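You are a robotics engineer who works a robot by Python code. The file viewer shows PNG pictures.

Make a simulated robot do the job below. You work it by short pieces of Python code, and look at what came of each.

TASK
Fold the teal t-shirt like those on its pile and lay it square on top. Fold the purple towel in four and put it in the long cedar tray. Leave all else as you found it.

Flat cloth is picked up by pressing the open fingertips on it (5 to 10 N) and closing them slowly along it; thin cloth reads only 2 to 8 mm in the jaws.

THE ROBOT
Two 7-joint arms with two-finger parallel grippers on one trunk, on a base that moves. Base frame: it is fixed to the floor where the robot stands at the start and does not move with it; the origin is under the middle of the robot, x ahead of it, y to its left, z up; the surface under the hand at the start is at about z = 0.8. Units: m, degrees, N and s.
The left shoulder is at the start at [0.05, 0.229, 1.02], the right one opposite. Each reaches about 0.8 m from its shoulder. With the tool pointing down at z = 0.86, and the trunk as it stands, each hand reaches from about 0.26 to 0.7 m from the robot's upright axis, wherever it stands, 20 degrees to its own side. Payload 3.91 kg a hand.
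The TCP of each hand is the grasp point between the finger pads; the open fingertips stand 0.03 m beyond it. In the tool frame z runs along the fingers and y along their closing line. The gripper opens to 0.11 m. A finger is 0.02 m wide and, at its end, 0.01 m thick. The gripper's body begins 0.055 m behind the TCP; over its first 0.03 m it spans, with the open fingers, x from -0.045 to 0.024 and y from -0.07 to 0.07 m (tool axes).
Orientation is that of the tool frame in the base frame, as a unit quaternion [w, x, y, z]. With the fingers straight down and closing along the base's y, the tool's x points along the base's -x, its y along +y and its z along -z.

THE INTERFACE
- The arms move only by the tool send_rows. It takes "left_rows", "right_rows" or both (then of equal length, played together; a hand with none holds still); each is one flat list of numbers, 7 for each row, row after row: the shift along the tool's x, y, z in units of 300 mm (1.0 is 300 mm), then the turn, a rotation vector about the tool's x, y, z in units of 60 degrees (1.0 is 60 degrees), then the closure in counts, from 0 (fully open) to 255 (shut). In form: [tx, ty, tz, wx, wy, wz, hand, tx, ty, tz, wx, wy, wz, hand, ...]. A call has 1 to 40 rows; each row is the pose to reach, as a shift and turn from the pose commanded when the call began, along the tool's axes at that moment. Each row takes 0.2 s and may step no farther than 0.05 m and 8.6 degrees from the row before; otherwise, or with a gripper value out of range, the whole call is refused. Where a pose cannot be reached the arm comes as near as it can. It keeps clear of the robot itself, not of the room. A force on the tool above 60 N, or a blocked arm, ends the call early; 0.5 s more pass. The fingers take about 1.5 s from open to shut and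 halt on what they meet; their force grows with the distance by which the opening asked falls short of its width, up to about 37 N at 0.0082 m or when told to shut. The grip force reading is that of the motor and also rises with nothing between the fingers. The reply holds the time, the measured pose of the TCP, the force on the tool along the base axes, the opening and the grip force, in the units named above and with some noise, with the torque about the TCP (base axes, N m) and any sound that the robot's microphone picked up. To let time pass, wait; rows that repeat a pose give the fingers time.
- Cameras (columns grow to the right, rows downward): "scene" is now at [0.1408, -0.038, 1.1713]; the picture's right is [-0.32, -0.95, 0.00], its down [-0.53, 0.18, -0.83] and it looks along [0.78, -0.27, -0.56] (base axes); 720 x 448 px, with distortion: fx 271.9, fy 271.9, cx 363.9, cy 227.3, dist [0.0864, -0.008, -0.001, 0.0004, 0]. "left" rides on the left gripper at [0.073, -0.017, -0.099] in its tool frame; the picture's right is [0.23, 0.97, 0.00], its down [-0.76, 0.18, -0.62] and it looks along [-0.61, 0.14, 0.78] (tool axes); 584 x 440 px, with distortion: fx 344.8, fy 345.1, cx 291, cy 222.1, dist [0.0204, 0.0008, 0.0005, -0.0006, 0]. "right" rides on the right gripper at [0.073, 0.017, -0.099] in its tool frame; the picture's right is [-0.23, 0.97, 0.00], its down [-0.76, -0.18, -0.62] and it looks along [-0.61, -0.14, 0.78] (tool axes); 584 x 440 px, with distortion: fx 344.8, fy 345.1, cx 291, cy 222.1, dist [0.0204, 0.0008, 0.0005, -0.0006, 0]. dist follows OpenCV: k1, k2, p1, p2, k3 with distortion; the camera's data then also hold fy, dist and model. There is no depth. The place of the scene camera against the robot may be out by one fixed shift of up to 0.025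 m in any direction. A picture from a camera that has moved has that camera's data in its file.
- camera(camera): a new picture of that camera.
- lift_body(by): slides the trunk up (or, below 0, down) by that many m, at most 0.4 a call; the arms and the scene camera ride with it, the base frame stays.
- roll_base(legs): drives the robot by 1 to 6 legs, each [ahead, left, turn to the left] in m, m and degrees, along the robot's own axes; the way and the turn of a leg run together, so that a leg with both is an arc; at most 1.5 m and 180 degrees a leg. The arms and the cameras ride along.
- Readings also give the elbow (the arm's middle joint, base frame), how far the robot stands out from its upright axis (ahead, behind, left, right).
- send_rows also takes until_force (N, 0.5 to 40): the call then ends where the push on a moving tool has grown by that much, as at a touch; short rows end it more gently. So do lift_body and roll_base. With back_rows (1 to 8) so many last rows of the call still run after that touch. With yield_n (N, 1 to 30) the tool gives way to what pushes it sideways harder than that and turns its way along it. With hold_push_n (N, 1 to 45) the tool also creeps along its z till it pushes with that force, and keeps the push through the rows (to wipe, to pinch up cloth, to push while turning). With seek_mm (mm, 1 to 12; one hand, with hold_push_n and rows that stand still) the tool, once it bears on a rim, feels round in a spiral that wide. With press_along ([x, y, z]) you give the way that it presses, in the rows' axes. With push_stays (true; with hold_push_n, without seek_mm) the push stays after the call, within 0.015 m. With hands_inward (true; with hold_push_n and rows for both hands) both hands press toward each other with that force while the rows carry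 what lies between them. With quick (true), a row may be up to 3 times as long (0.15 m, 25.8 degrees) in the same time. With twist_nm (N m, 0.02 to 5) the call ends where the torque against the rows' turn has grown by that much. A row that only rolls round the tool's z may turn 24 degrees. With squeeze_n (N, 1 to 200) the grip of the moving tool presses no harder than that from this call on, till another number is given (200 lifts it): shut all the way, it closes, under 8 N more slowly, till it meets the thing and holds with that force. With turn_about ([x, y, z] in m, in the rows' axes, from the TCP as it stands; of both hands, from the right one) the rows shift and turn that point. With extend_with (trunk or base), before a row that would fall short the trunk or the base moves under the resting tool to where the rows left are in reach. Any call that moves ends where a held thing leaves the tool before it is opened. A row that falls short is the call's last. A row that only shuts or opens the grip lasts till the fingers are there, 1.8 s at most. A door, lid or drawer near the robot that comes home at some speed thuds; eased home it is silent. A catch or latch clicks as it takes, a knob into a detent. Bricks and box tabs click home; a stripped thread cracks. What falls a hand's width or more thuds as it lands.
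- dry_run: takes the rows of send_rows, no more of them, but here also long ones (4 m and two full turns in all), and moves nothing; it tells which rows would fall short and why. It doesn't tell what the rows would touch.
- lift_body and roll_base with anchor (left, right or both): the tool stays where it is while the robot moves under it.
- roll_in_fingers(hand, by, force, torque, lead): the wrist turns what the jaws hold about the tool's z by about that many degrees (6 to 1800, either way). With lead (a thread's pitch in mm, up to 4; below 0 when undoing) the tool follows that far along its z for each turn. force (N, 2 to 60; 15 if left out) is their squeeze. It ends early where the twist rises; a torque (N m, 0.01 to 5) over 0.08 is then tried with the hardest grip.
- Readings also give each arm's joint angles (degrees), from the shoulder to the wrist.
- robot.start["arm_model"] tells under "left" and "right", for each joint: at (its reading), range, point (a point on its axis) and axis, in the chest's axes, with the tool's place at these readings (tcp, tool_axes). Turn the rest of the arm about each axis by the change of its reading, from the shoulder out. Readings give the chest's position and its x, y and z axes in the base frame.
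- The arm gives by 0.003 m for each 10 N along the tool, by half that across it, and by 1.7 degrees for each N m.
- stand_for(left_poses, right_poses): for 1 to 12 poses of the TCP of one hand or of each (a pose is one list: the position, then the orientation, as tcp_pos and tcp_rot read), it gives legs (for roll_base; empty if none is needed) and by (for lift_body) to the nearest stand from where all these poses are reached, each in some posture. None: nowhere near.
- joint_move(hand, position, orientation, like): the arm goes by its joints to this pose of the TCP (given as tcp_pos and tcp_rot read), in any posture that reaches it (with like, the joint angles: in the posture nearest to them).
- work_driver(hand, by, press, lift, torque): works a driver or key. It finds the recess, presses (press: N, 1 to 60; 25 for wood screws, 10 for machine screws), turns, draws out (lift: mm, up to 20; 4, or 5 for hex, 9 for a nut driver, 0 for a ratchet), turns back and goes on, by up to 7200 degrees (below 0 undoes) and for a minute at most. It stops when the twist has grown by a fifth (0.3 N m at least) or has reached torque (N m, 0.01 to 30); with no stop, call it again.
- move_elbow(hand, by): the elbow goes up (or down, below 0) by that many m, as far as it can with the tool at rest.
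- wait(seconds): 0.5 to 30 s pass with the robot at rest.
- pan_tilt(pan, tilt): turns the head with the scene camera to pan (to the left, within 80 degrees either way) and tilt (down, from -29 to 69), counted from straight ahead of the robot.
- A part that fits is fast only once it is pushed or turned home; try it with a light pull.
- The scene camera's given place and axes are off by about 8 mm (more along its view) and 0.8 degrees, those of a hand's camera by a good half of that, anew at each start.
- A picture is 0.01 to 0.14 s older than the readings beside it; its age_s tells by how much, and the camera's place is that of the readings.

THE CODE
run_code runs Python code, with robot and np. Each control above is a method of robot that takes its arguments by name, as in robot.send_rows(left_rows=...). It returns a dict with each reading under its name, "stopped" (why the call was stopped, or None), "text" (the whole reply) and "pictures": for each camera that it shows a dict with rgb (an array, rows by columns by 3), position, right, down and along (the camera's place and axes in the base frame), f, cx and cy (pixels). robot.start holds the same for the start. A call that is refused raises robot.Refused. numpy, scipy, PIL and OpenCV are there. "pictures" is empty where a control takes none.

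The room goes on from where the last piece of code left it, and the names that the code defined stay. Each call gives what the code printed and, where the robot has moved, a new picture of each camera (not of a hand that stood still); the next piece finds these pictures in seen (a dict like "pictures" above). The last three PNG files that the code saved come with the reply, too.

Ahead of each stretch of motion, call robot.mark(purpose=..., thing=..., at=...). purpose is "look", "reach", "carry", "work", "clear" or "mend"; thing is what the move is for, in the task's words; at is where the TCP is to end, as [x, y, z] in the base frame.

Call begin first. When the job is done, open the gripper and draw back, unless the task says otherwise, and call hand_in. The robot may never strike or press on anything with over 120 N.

Request:
begin()

```text
The code runs in /workdir/runs/start0.
clock: 0.0
left_tcp_pos: [0.4722, 0.0935, 1.0454]
left_tcp_rot: [0.003, -0.001, 1.0, 0.0]
left_wrist_force: [0.0, 0.0, 0.0]
left_wrist_torque: [0.0, 0.0, 0.0]
left_width: 0.11
left_grasp_force: 0.0
left_joint angles: [125.3, 22.6, -102.4, 80.4, -58.7, 97.2, -123.7]
left_elbow: [0.292, 0.33, 1.186]
right_tcp_pos: [0.4645, -0.3383, 0.973]
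right_tcp_rot: [-0.003, 0.002, 1.0, 0.004]
right_wrist_force: [0.0, 0.0, 0.0]
right_wrist_torque: [0.0, 0.0, 0.0]
right_width: 0.11
right_grasp_force: 0.1
right_joint angles: [124.7, 57.5, -111.8, 91.8, 108.8, -97.6, 32.2]
right_elbow: [0.204, -0.481, 1.117]
trunk travel left (down, up): [-0.24, 0.263]
robot x, y, heading: [0.0024, -0.0018, -0.0]
stands out: [0.52, 0.3, 0.4, 0.55]
chest position: [-0.0, 0.0, 1.0199]
chest axes: [[1.0, 0.0, 0.0], [0.0, 1.0, 0.0], [0.0, 0.0, 1.0]]
head pan, tilt: [-18.8, 34.2]
at 0 s; pictures: scene, right, left
```

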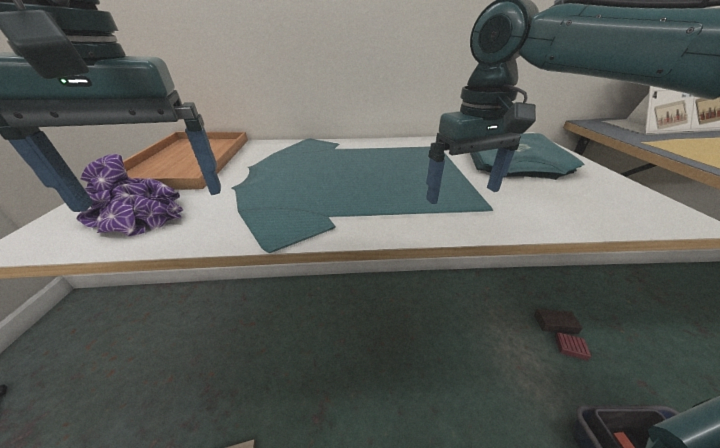

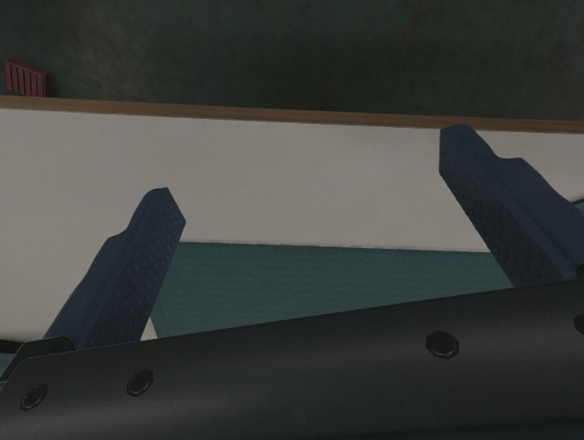

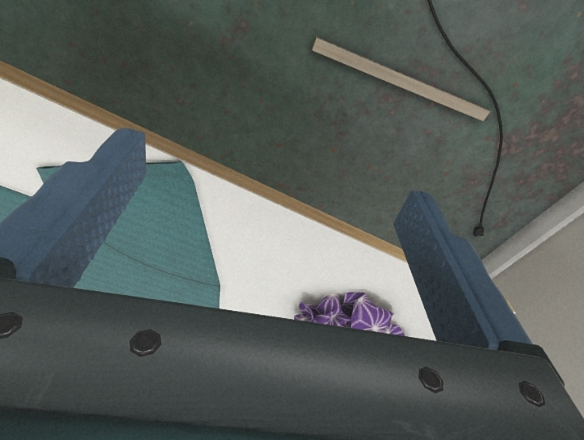

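```python
import numpy as np, cv2, json
from PIL import Image
print(robot.start.keys())
for k,v in robot.start['pictures'].items():
    print(k,{a:b for a,b in v.items() if a!='rgb'})
print(robot.start['arm_model'])
print([m for m in dir(robot) if not m.startswith('_')])
p=robot.start['pictures']['scene']
Image.fromarray(p['rgb']).resize((2160,1344),Image.LANCZOS).save('s0.png')
```

```text
dict_keys(['stopped', 'text', 'clock', 'left_tcp_pos', 'left_tcp_rot', 'left_wrist_force', 'left_wrist_torque', 'left_width', 'left_grasp_force', 'left_joint angles', 'left_elbow', 'right_tcp_pos', 'right_tcp_rot', 'right_wrist_force', 'right_wrist_torque', 'right_width', 'right_grasp_force', 'right_joint angles', 'right_elbow', 'trunk travel left (down, up)', 'robot x, y, heading', 'stands out', 'chest position', 'chest axes', 'head pan, tilt', 'pictures', 'arm_model'])
scene {'position': array([ 0.1408, -0.038 ,  1.1713]), 'right': array([-0.3224, -0.9466,  0.    ]), 'down': array([-0.5321,  0.1812, -0.8271]), 'along': array([ 0.7829, -0.2666, -0.5621]), 'f': 271.9, 'cx': 363.9, 'cy': 227.3, 'fy': 271.9, 'dist': array([ 0.0864, -0.008 , -0.001 ,  0.0004,  0.    ]), 'model': 'radial', 'age_s': 0.04}
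right {'position': array([ 0.3922, -0.3203,  1.0715]), 'right': array([0.2288, 0.9735, 0.0068]), 'down': array([ 0.7648, -0.1841,  0.6174]), 'along': array([ 0.6024, -0.1361, -0.7865]), 'f': 344.8, 'cx': 291.0, 'cy': 222.1, 'fy': 345.1, 'dist': array([ 0.0204,  0.0008,  0.0005, -0.0006,  0.    ]), 'model': 'radial', 'age_s': 0.042}
left {'position': array([0.3979, 0.0763, 1.1441]), 'right': array([-0.2312,  0.9729, -0.0017]), 'down': array([0.7569, 0.1809, 0.628 ]), 'along': array([ 0.6113,  0.144 , -0.7782]), 'f': 344.8, 'cx': 291.0, 'cy': 222.1, 'fy': 345.1, 'dist': array([ 0.0204,  0.0008,  0.0005, -0.0006,  0.    ]), 'model': 'radial', 'age_s': 0.026}
{'left': {'at': [125.3, 22.62, -102.43, 80.35, -58.74, 97.23, -123.66], 'range': [[-66.0, 170.0], [-23.0, 147.0], [-147.0, 147.0], [2.0, 144.0], [-164.0, 164.0], [-115.0, 115.0], [-172.0, 172.0]], 'point': [[0.05, 0.1646, 0.0], [0.05, 0.229, 0.0], [0.1201, 0.2648, 0.0496], [0.2922, 0.3302, 0.1662], [0.3585, 0.2617, 0.1891], [0.4709, 0.0935, 0.2156], [0.4713, 0.0935, 0.1606]], 'axis': [[0.0, -1.0, 0.0], [-0.5778, 0.0, 0.8161], [-0.7534, -0.3846, -0.5334], [0.4967, 0.1987, -0.8449], [-0.5511, 0.8243, -0.1301], [0.8309, 0.5563, 0.0051], [-0.0067, 0.0007, 1.0]], 'slides': [False, False, False, False, False, False, False], 'tcp': [0.4722, 0.0934, 0.0256], 'tool_axes': [[-1.0, -0.0025, -0.0067], [-0.0025, 1.0, -0.0007], [0.0067, -0.0007, -1.0]]}, 'right': {'at': [124.68, 57.53, -111.75, 91.78, 108.75, -97.59, 32.2], 'range': [[-66.0, 170.0], [-23.0, 147.0], [-147.0, 147.0], [2.0, 144.0], [-164.0, 164.0], [-115.0, 115.0], [-172.0, 172.0]], 'point': [[0.05, -0.1646, 0.0], [0.05, -0.229, 0.0], [0.0911, -0.3075, 0.0284], [0.2039, -0.4806, 0.0975], [0.2941, -0.4468, 0.1163], [0.4657, -0.3398, 0.1432], [0.4654, -0.3394, 0.0882]], 'axis':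 [[0.0, -1.0, 0.0], [0.5691, 0.0, -0.8223], [0.4414, -0.8437, 0.3055], [-0.2714, 0.199, 0.9417], [0.8412, 0.5245, 0.1316], [0.5301, -0.8479, -0.0094], [-0.0055, 0.0077, -1.0]], 'slides': [False, False, False, False, False, False, False], 'tcp': [0.4646, -0.3383, -0.0468], 'tool_axes': [[-1.0, 0.0032, 0.0055], [0.0033, 1.0, 0.0077], [-0.0055, 0.0077, -1.0]]}}
['Refused', 'start']
at 0 s; pictures: none, as the robot has not moved
```

View /workdir/runs/start0/s0.png

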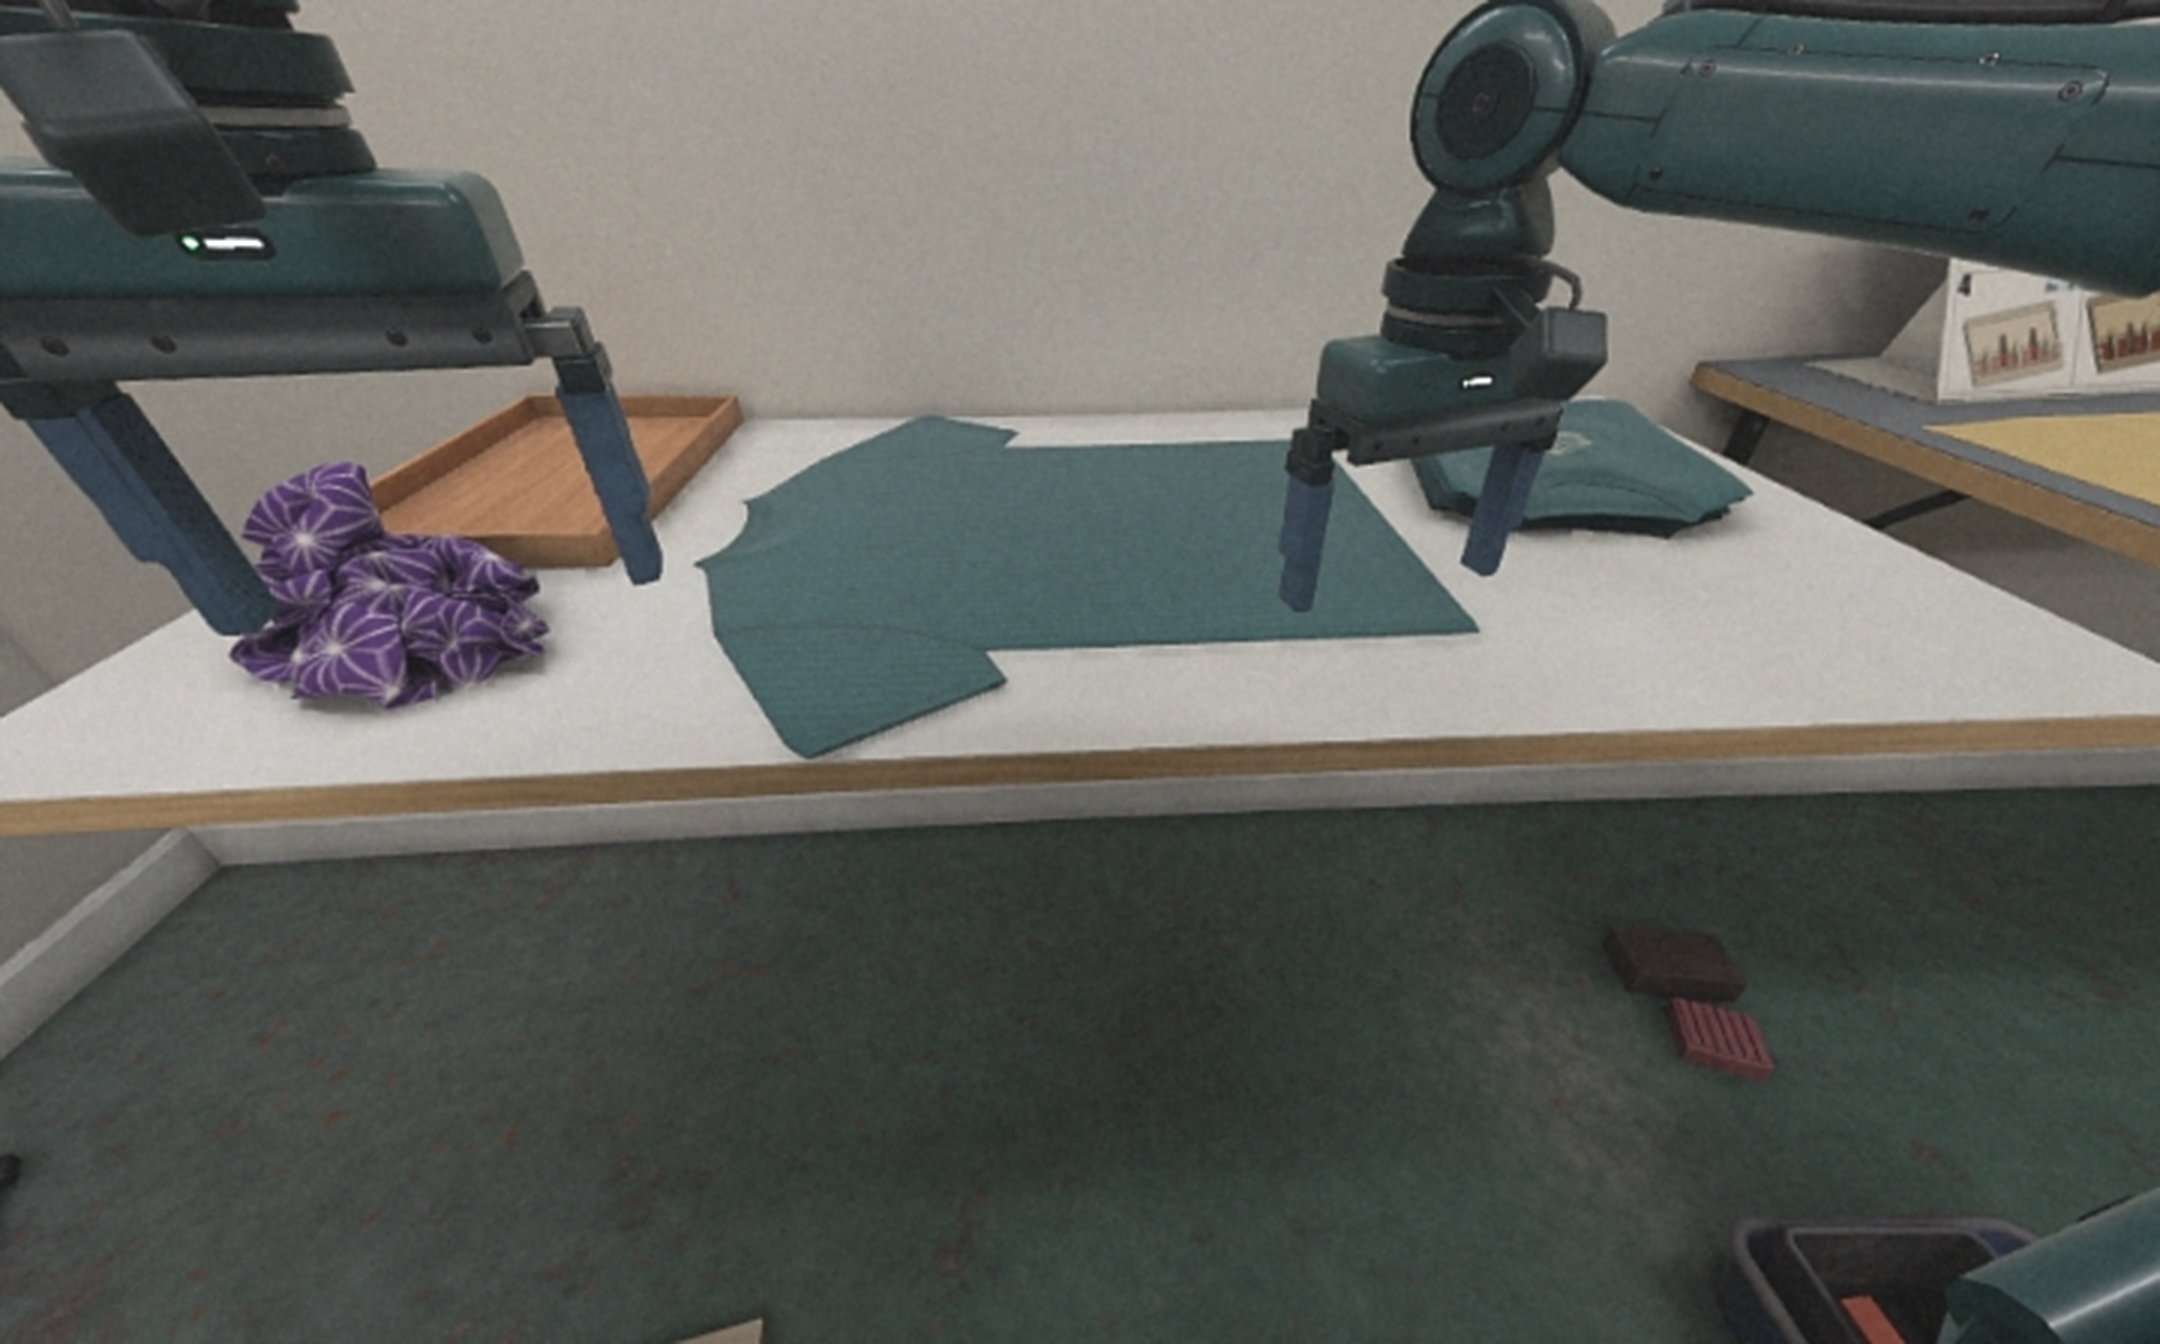

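```python
def K_of(p): return np.array([[p['f'],0,p['cx']],[0,p.get('fy',p['f']),p['cy']],[0,0,1.]])
def R_of(p): return np.array([p['right'],p['down'],p['along']])
def proj(p,P):
    P=np.asarray(P,float); sh=P.shape[:-1]
    Q=(P.reshape(-1,3)-p['position'])@R_of(p).T
    z=Q[:,2]; x=Q[:,0]/z; y=Q[:,1]/z
    k1,k2,p1,p2,k3=p['dist']
    r2=x*x+y*y; f=1+k1*r2+k2*r2*r2+k3*r2**3
    xd=x*f+2*p1*x*y+p2*(r2+2*x*x); yd=y*f+p1*(r2+2*y*y)+2*p2*x*y
    u=p['f']*xd+p['cx']; v=p['fy']*yd+p['cy']
    bad=(z<=0.01)|(r2>4.5)
    u[bad]=-1e4; v[bad]=-1e4
    return np.stack([u,v],-1).reshape(sh+(2,))
def ray(p,uv):
    uv=np.asarray(uv,float).reshape(-1,1,2)
    n=cv2.undistortPointsIter(uv,K_of(p),np.array(p['dist']),None,None,(3,50,1e-8)).reshape(-1,2)
    d=np.c_[n,np.ones(len(n))]@R_of(p)
    return d/np.linalg.norm(d,axis=1,keepdims=True)
def onz(p,uv,z=0.8):
    d=ray(p,uv); t=(z-p['position'][2])/d[:,2]
    return p['position']+d*t[:,None]
s0=robot.start['pictures']['scene']
pts={'edgeL':(0,805),'edgeR':(2159,715),'backL':(745,420),'backR':(1290,410),'hemN':(1478,631),'pitN':(986,650),'slvN1':(1006,682),'slvN2':(806,757),'shN':(716,635),'neckN':(697,564),'neckF':(745,501),'slvF2':(930,416),'slvF1':(1018,432),'pitF':(1005,447),'tray1':(608,567),'towel':(390,700),'pile1':(1670,537),'leftedge':(0,718),'leftedge2':(190,612),'rightedge':(2159,665),'rightedge2':(1760,470)}
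for k,v in pts.items(): print(k,onz(s0,(np.array(v)+.5)/3-.5).round(3))
for k,uv in [('right',[(0,108),(583,134),(185,241),(490,253)]),('left',[(0,78),(405,262),(183,162)])]:
    print(k,onz(robot.start['pictures'][k],uv).round(3))
```

```text
edgeL [[0.746 0.458 0.8  ]]
edgeR [[ 0.38  -0.902  0.8  ]]
backL [[1.475 0.049 0.8  ]]
backR [[ 1.271 -0.746  0.8  ]]
hemN [[ 0.626 -0.559  0.8  ]]
pitN [[ 0.735 -0.144  0.8  ]]
slvN1 [[ 0.682 -0.148  0.8  ]]
slvN2 [[0.635 0.008 0.8  ]]
shN [[0.833 0.072 0.8  ]]
neckN [[0.987 0.094 0.8  ]]
neckF [[1.148 0.05  0.8  ]]
slvF2 [[ 1.423 -0.212  0.8  ]]
slvF1 [[ 1.307 -0.32   0.8  ]]
pitF [[ 1.249 -0.287  0.8  ]]
tray1 [[1.004 0.173 0.8  ]]
towel [[0.805 0.29  0.8  ]]
pile1 [[ 0.719 -0.869  0.8  ]]
leftedge [[0.859 0.514 0.8  ]]
leftedge2 [[1.005 0.477 0.8  ]]
rightedge [[ 0.421 -0.981  0.8  ]]
rightedge2 [[ 0.83  -1.122  0.8  ]]
right [[ 0.437 -0.562  0.8  ]
 [ 0.566 -0.111  0.8  ]
 [ 0.599 -0.48   0.8  ]
 [ 0.691 -0.169  0.8  ]]
left [[ 0.562 -0.168  0.8  ]
 [ 0.701  0.313  0.8  ]
 [ 0.612  0.002  0.8  ]]
at 0 s; pictures: none, as the robot has not moved
```

```python
def tri(obs):
    A=np.zeros((3,3)); b=np.zeros(3); L=[]
    for p,uv in obs:
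        d=ray(p,uv)[0]; M=np.eye(3)-np.outer(d,d); A+=M; b+=M@p['position']; L.append((M,p['position']))
    X=np.linalg.solve(A,b)
    return X.round(4),[round(float(np.linalg.norm(M@(X-o))),4) for M,o in L]
l0=robot.start['pictures']['left']; r0=robot.start['pictures']['right']
c3=lambda *v:(np.array(v)+.5)/3-.5
print(tri([(s0,c3(806,757)),(l0,(183,162))]))
print(tri([(s0,c3(1006,682)),(l0,(37,168))]))
print(tri([(s0,c3(716,635)),(l0,(219,286))]))
print('floor',onz(s0,[c3(220,862),c3(2159,785),c3(0,1060),c3(1690,1000),c3(1740,1230),c3(760,1325)],0).round(2))
from scipy.spatial.transform import Rotation as Rot
def q2R(q): return Rot.from_quat([q[1],q[2],q[3],q[0]]).as_matrix()
def R2q(R):
    q=Rot.from_matrix(R).as_quat(); return [float(q[3]),float(q[0]),float(q[1]),float(q[2])]
im=cv2.resize(s0['rgb'],None,fx=3,fy=3,interpolation=cv2.INTER_CUBIC)
for h in('left','right'):
    R=q2R(robot.start[h+'_tcp_rot']); P=np.array(robot.start[h+'_tcp_pos'])
    for s in(-1,1):
        for dx in(-.01,.01):
            for dy in (0.055,0.065):
                uv=proj(s0,P+R@[dx,s*dy,0.03]); 
                cv2.circle(im,tuple(((uv+.5)*3-.5).round().astype(int).tolist()),3,(255,0,0),-1)
Image.fromarray(im[300:700,100:1700]).save('a.png')
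Image.fromarray(s0['rgb'][120:190,455:600]).resize((145*10,700),Image.BICUBIC).save('b.png')
```

```text
(array([0.5962, 0.0062, 0.8276]), [0.002, 0.002])
(array([ 0.6374, -0.1382,  0.8292]), [0.0013, 0.0013])
(array([0.7791, 0.0639, 0.8288]), [0.0004, 0.0004])
floor [[ 1.73  1.1   0.  ]
 [ 0.75 -2.47  0.  ]
 [ 1.37  1.18  0.  ]
 [ 0.63 -1.2   0.  ]
 [ 0.37 -0.96  0.  ]
 [ 0.65  0.2   0.  ]]
at 0 s; pictures: a.png, b.png
```

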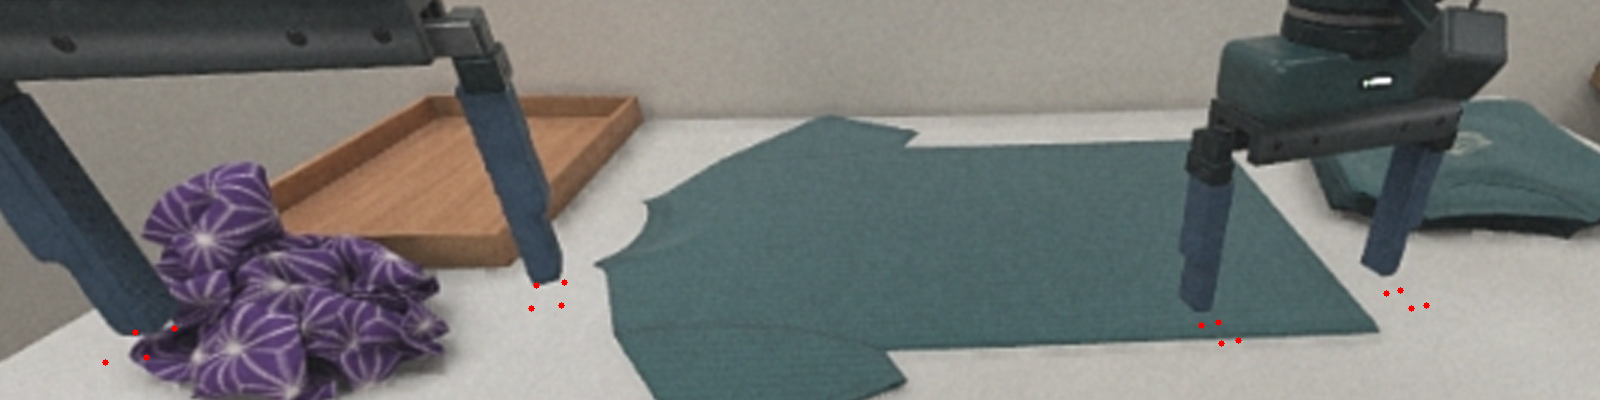

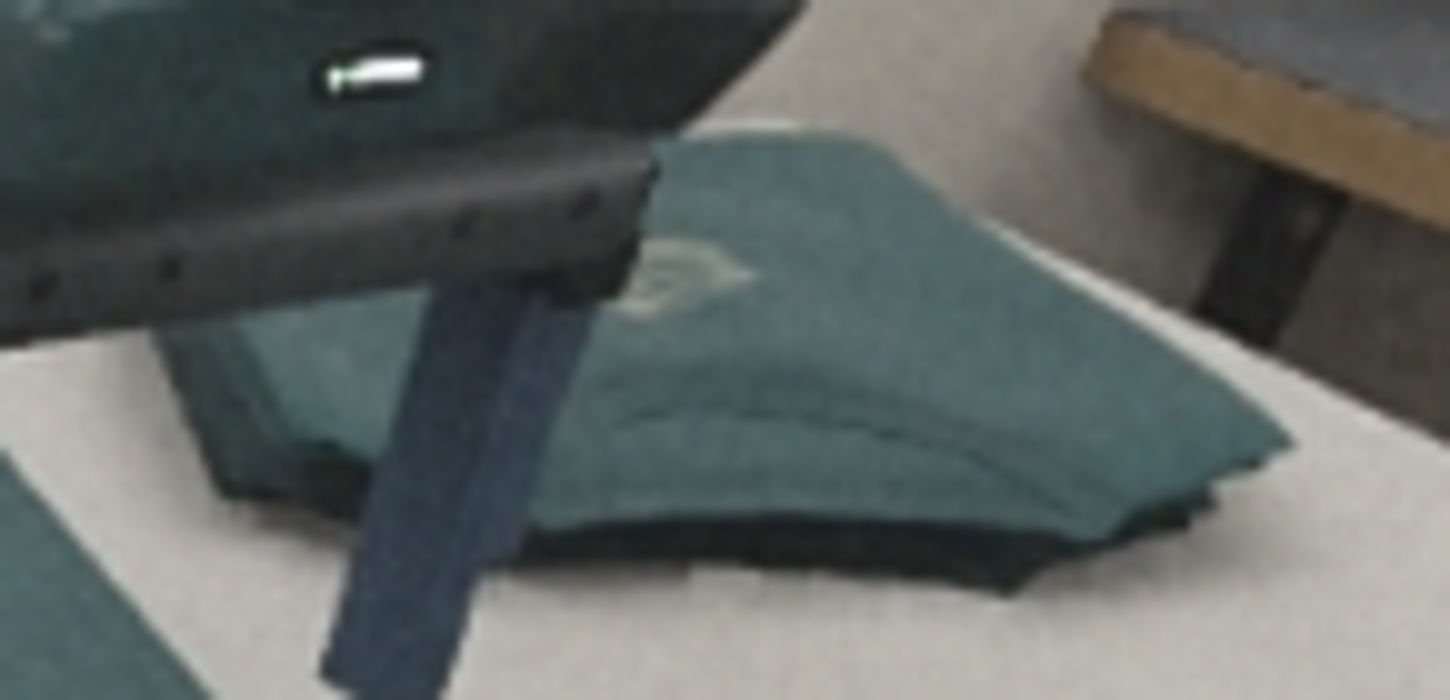

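```python
im=cv2.resize(s0['rgb'],None,fx=8,fy=8,interpolation=cv2.INTER_CUBIC)
tiles=[]
for (u,v) in [(80,205),(215,188),(432,198),(494,186)]:
    t=im[(v-25)*8:(v+25)*8,(u-25)*8:(u+25)*8].copy(); tiles.append(t)
Image.fromarray(np.hstack(tiles)).save('a.png')
out=[]
for h,p in(('left',l0),('right',r0)):
    im=cv2.resize(p['rgb'],None,fx=1.5,fy=1.5,interpolation=cv2.INTER_CUBIC)
    im=np.clip(im*1.6,0,255).astype(np.uint8)
    R=q2R(robot.start[h+'_tcp_rot']); P=np.array(robot.start[h+'_tcp_pos'])
    for s in(-1,1):
        for dx in(-.01,.01):
            for dy in (0.055,0.065):
                uv=proj(p,P+R@[dx,s*dy,0.03]); 
                cv2.circle(im,tuple(((uv+.5)*1.5-.5).round().astype(int).tolist()),2,(255,0,0),-1)
    out.append(im)
Image.fromarray(np.hstack(out)).save('b.png')
```

```text
at 0 s; pictures: a.png, b.png
```

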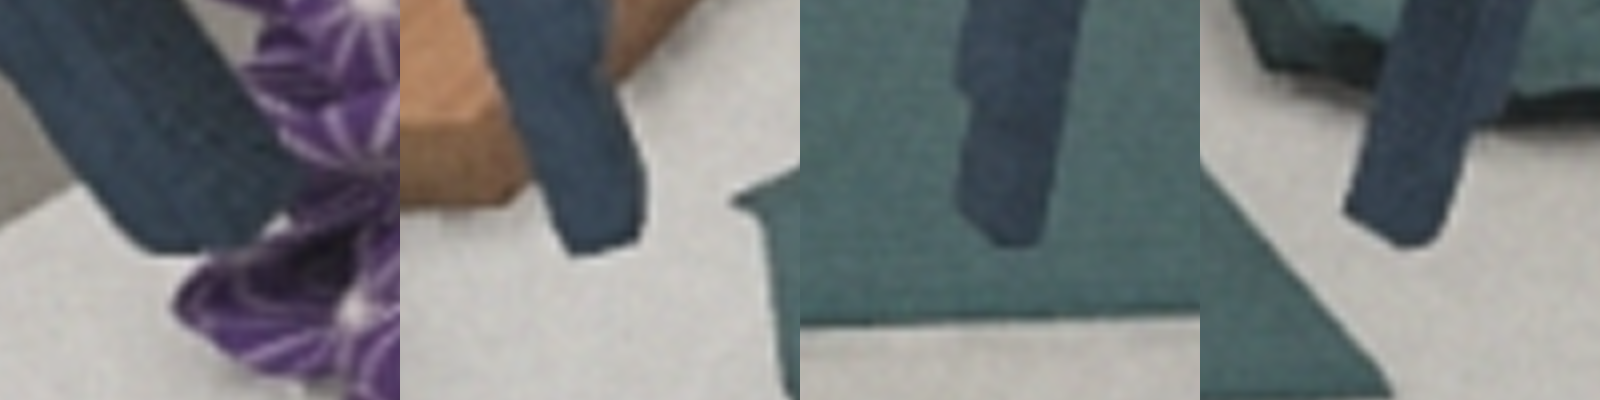

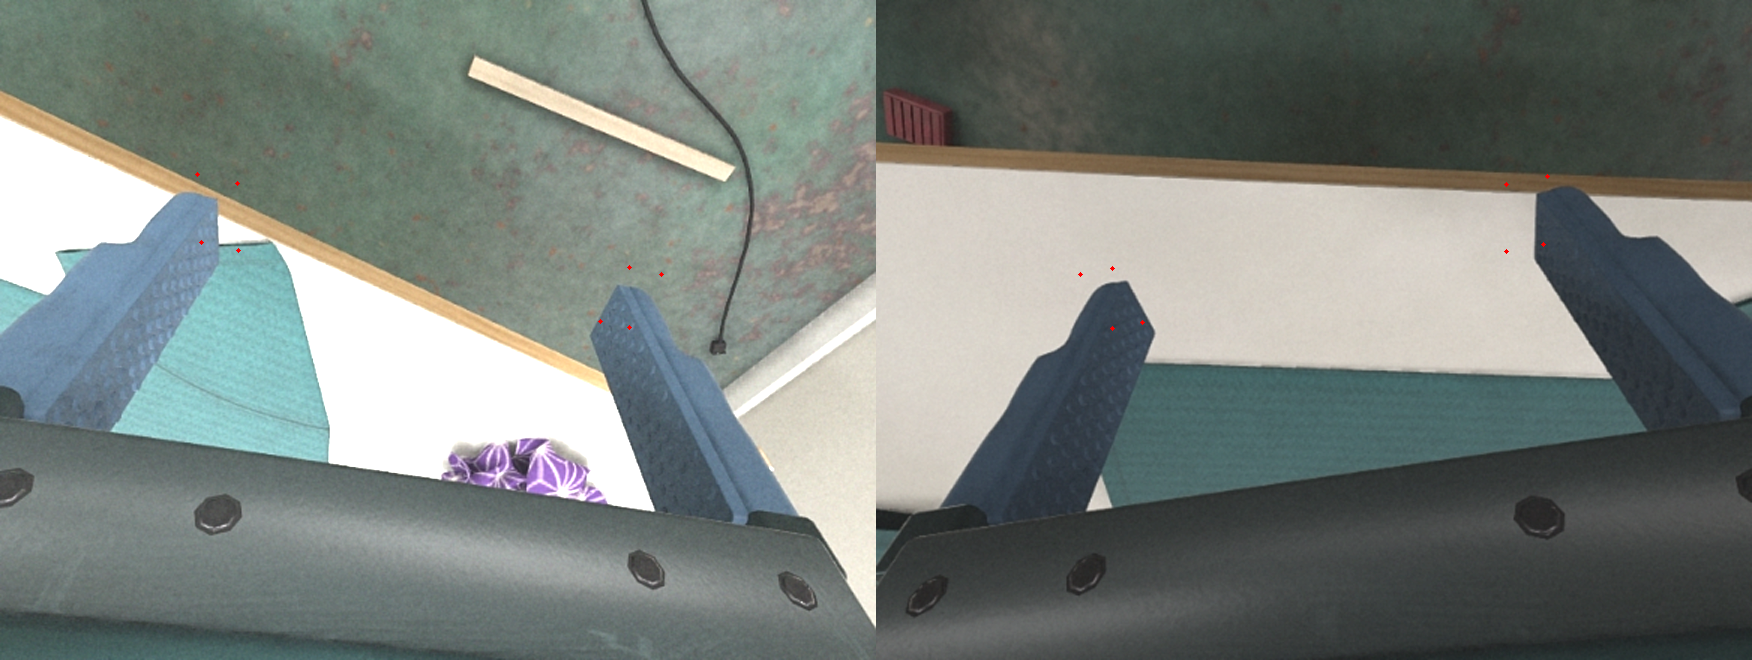

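```python
from scipy.optimize import least_squares
CAL={'scene':np.zeros(9),'left':np.zeros(6),'right':np.zeros(6)}
HEAD0=0.0
def fix(p,name,cal=None,heading=0.0):
    c=CAL[name] if cal is None else cal
    q=dict(p); R=R_of(p)
    q['position']=p['position']+c[:3]@R
    if name=='scene': q['position']=q['position']+Rot.from_euler('z',heading,degrees=True).apply(c[6:9])
    R2=Rot.from_rotvec(c[3:6]).as_matrix()@R
    q['right'],q['down'],q['along']=R2
    return q
def tip(st,h,dx,dy,dz=0.03):
    return np.array(st[h+'_tcp_pos'])+q2R(st[h+'_tcp_rot'])@[dx,dy,dz]
st=robot.start
f15=lambda u,v:(np.array([u,v])+.5)/1.5-.5
obsH={'left':[((.01,-.055),f15(217,199)),((-.01,-.055),f15(218,261)),((.01,.055),f15(619,285)),((-.01,.055),f15(591,333))],
'right':[((.01,-.055),f15(1128-876,281)),((-.01,-.055),f15(1154-876,332)),((.01,.055),f15(1536-876,195)),((-.01,.055),f15(1535-876,258))]}
obsS=[(tip(st,'left',.01,-.055),(211.1,194.5)),(tip(st,'left',.01,.055),(79.6,211.1)),(tip(st,'left',-.01,.055),(90,206.1)),(tip(st,'right',.01,.055),(436.3,203)),(tip(st,'right',-.01,-.055),(486.7,186.8)),(tip(st,'right',.01,-.055),(493.6,191.5))]
for h in('left','right'):
    p=st['pictures'][h]
    def res(c):
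        q=fix(p,h,c)
        return np.r_[np.concatenate([proj(q,tip(st,h,*d))-uv for d,uv in obsH[h]])/1.5,c[:3]/0.003,c[3:]/np.radians(.3)]
    r=least_squares(res,np.zeros(6),x_scale=.01); CAL[h]=r.x; print(h,r.x.round(4),r.fun.round(1))
def res(c):
    q=fix(s0,'scene',c)
    return np.r_[np.concatenate([proj(q,P)-uv for P,uv in obsS])/1.5,c[:3]/np.array([.004,.004,.007]),c[3:6]/np.radians(.5),c[6:]/.012]
r=least_squares(res,np.zeros(9),x_scale=.01); CAL['scene']=r.x; print(r.x.round(4),r.fun.round(1))
S0=fix(s0,'scene'); L0=fix(l0,'left'); R0=fix(r0,'right')
print(tri([(S0,c3(806,757)),(L0,(183,162))]))
print(tri([(S0,c3(1006,682)),(L0,(37,168))]))
print(tri([(S0,c3(716,635)),(L0,(219,286))]))
for z in (.8,.81,.82):
  print(z)
  print(onz(S0,[c3(0,805),c3(2159,715)],z).round(3)); print(onz(R0,[(0,108),(583,134)],z).round(3)); print(onz(L0,[(0,78),(405,262)],z).round(3))
```

```text
left [ 0.0036 -0.0043  0.003  -0.0009 -0.0017  0.0009] [ 0.1 -1.   0.6  1.2 -0.1 -1.4 -0.5  1.1  1.2 -1.4  1.  -0.2 -0.3  0.2]
right [-0.0054 -0.0033  0.0042 -0.0008  0.0025 -0.0016] [-0.5 -1.1  1.1  0.6 -0.1 -1.  -0.8  1.4 -1.8 -1.1  1.4 -0.2  0.5 -0.3]
[ 0.0003  0.0011 -0.0025  0.0068 -0.0114 -0.0205 -0.0117  0.0014 -0.0037] [-2.6  0.5  1.4  0.8 -0.  -2.   1.3  0.3 -0.4  0.6  0.4  0.6  0.1  0.3
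 -0.4  0.8 -1.3 -2.3 -1.   0.1 -0.3]
(array([0.6046, 0.0055, 0.8057]), [0.0029, 0.0029])
(array([ 0.6523, -0.1496,  0.801 ]), [0.0011, 0.0011])
(array([0.8051, 0.0648, 0.8019]), [0.0033, 0.0033])
0.8
[[ 0.743  0.453  0.8  ]
 [ 0.339 -0.867  0.8  ]]
[[ 0.434 -0.563  0.8  ]
 [ 0.562 -0.121  0.8  ]]
[[ 0.557 -0.161  0.8  ]
 [ 0.693  0.313  0.8  ]]
0.81
[[ 0.726  0.44   0.81 ]
 [ 0.333 -0.845  0.81 ]]
[[ 0.432 -0.554  0.81 ]
 [ 0.555 -0.129  0.81 ]]
[[ 0.552 -0.154  0.81 ]
 [ 0.685  0.306  0.81 ]]
0.82
[[ 0.709  0.427  0.82 ]
 [ 0.327 -0.822  0.82 ]]
[[ 0.431 -0.545  0.82 ]
 [ 0.549 -0.136  0.82 ]]
[[ 0.547 -0.147  0.82 ]
 [ 0.676  0.3    0.82 ]]
at 0 s; pictures: none, as the robot has not moved
```

```python
TH=-16.5; ZT=0.80
Rt=Rot.from_euler('z',TH,degrees=True).as_matrix()
def T2B(P): return np.asarray(P,float)@Rt.T
def B2T(P): return np.asarray(P,float)@Rt
def top(p,ur=(0.5,1.45),vr=(-1.0,0.8),z=None,ppm=1000,grid=0.1,gain=1.0,name=None,marks=()):
    z=ZT if z is None else z
    us=np.arange(ur[1],ur[0],-1/ppm); vs=np.arange(vr[1],vr[0],-1/ppm)
    V,U=np.meshgrid(vs,us)
    uv=proj(p,T2B(np.stack([U,V,np.full_like(U,z)],-1))).astype(np.float32)
    im=cv2.remap(p['rgb'],uv[...,0],uv[...,1],cv2.INTER_CUBIC)
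    im=np.clip(im.astype(float)*gain,0,255).astype(np.uint8)
    ov=im.copy()
    if grid:
        for u in np.arange(np.ceil(ur[0]/grid)*grid,ur[1],grid):
            y=int(round((ur[1]-u)*ppm)); cv2.line(ov,(0,y),(im.shape[1],y),(255,255,0),1)
        for v in np.arange(np.ceil(vr[0]/grid)*grid,vr[1],grid):
            x=int(round((vr[1]-v)*ppm)); cv2.line(ov,(x,0),(x,im.shape[0]),(255,255,0),1)
        im=cv2.addWeighted(im,.7,ov,.3,0)
        for u in np.arange(np.ceil(ur[0]/grid)*grid,ur[1],grid):
            y=int(round((ur[1]-u)*ppm)); cv2.putText(im,'%.2f'%u,(2,y-2),0,.45,(255,0,0),1)
        for v in np.arange(np.ceil(vr[0]/grid)*grid,vr[1],grid):
            x=int(round((vr[1]-v)*ppm)); cv2.putText(im,'%.2f'%v,(x+2,12),0,.45,(255,0,0),1)
    for m in marks:
        cv2.circle(im,(int(round((vr[1]-m[1])*ppm)),int(round((ur[1]-m[0])*ppm))),4,(255,0,0),-1)
    if name: Image.fromarray(im).save(name)
    return im
top(S0,name='a.png');
print(B2T(onz(S0,[c3(220,862),c3(2159,785),c3(0,1060),c3(1690,1000),c3(1740,1230),c3(760,1325)],0)).round(2))
print(B2T(onz(L0,[(315,45),(490,115),(478,232),(430,0)],0)).round(2))
```

```text
[[ 1.37  1.54  0.  ]
 [ 1.32 -2.11  0.  ]
 [ 0.99  1.53  0.  ]
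 [ 0.89 -0.96  0.  ]
 [ 0.58 -0.81  0.  ]
 [ 0.55  0.37  0.  ]]
[[0.53 0.37 0.  ]
 [0.42 1.   0.  ]
 [0.8  1.37 0.  ]
 [0.27 0.59 0.  ]]
at 0 s; pictures: a.png
```

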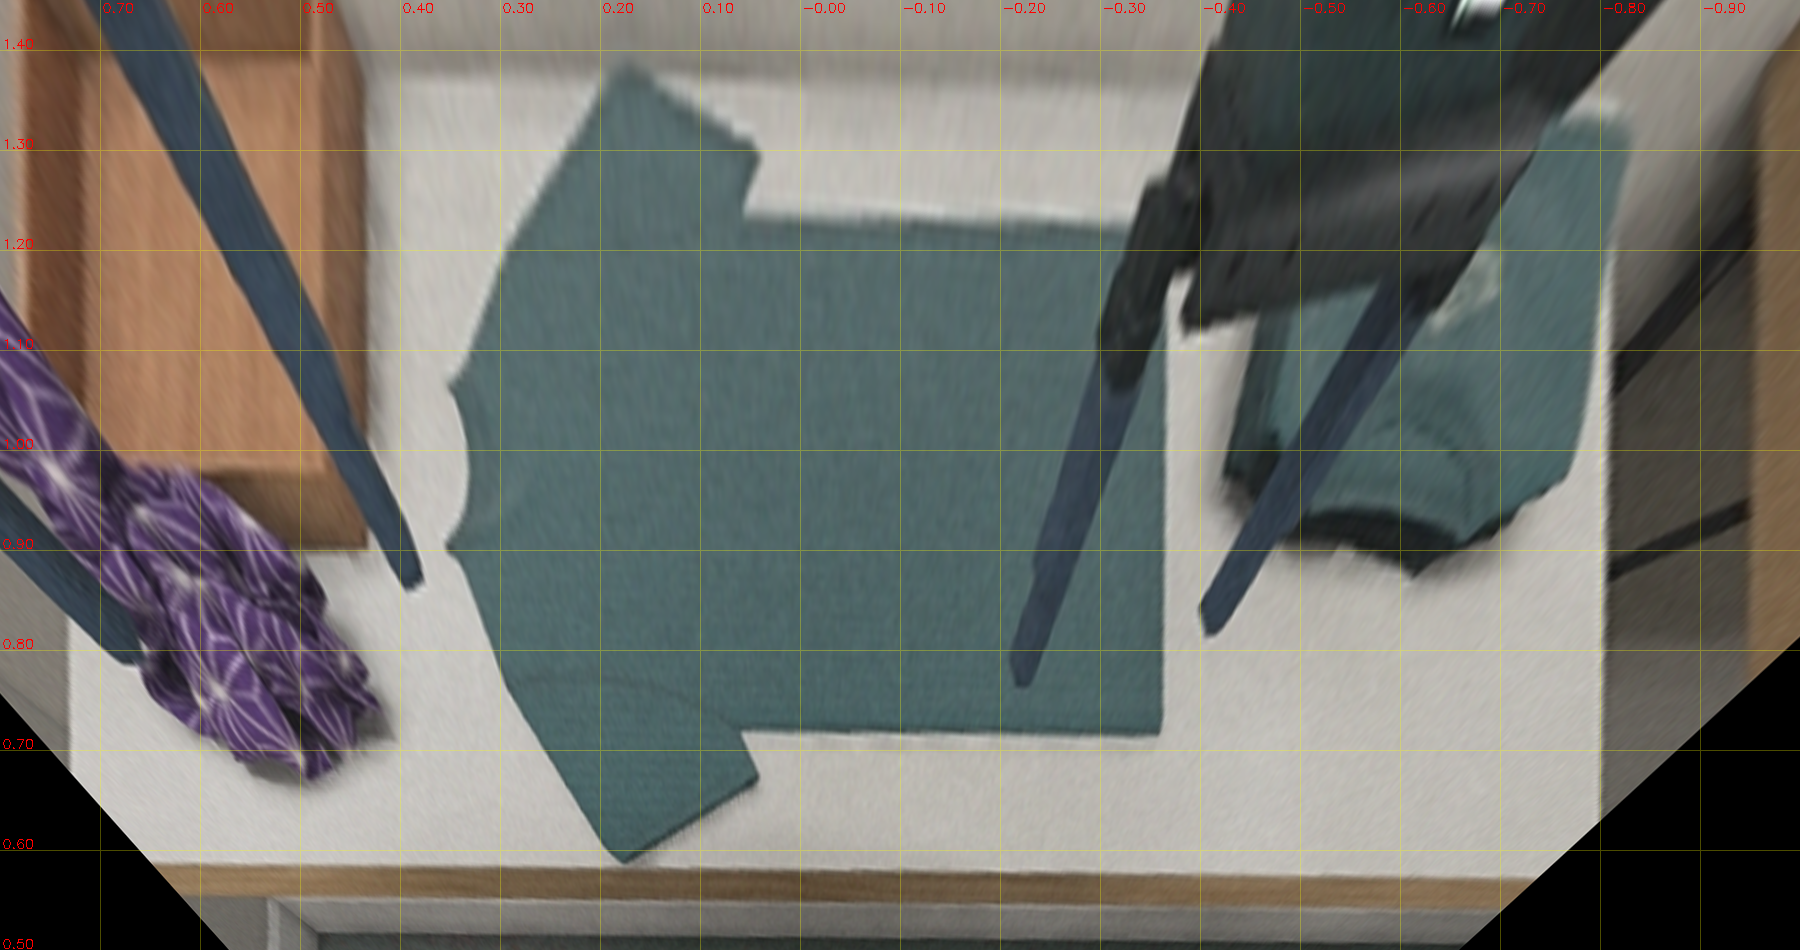

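```python
robot.mark(purpose="look",thing="teal t-shirt and its pile",at=[0.4645,-0.3383,1.173])
r=robot.lift_body(by=0.2); print(r['text'])
s1=robot.camera(camera='scene'); ST=s1
s1=s1['pictures']['scene']; S1=fix(s1,'scene')
top(S1,name='a.png');
Image.fromarray(s1['rgb']).resize((2160,1344),Image.LANCZOS).save('b.png')
```

```text
clock: 3.0
left_tcp_pos: [0.4721, 0.093, 1.2443]
left_tcp_rot: [0.003, -0.002, 1.0, 0.0]
left_wrist_force: [0.0, 0.1, -0.3]
left_wrist_torque: [-0.01, -0.01, 0.0]
left_width: 0.11
left_grasp_force: 0.1
left_joint angles: [125.4, 22.6, -102.6, 80.4, -58.6, 97.1, -123.7]
left_elbow: [0.2919, 0.3299, 1.3859]
right_tcp_pos: [0.4648, -0.3382, 1.172]
right_tcp_rot: [-0.003, 0.002, 1.0, 0.004]
right_wrist_force: [0.3, -0.1, -0.2]
right_wrist_torque: [0.01, 0.03, 0.0]
right_width: 0.11
right_grasp_force: 0.1
right_joint angles: [124.6, 57.5, -111.7, 91.8, 108.7, -97.6, 32.3]
right_elbow: [0.204, -0.481, 1.3169]
trunk travel left (down, up): [-0.44, 0.063]
robot x, y, heading: [0.0024, -0.0018, -0.0]
stands out: [0.52, 0.3, 0.4, 0.55]
chest position: [0.0, -0.0, 1.2192]
chest axes: [[1.0, 0.0, -0.0001], [0.0, 1.0, 0.0], [0.0001, 0.0, 1.0]]
head pan, tilt: [-18.8, 34.2]
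at 3 s; pictures: scene, right, left, a.png
```

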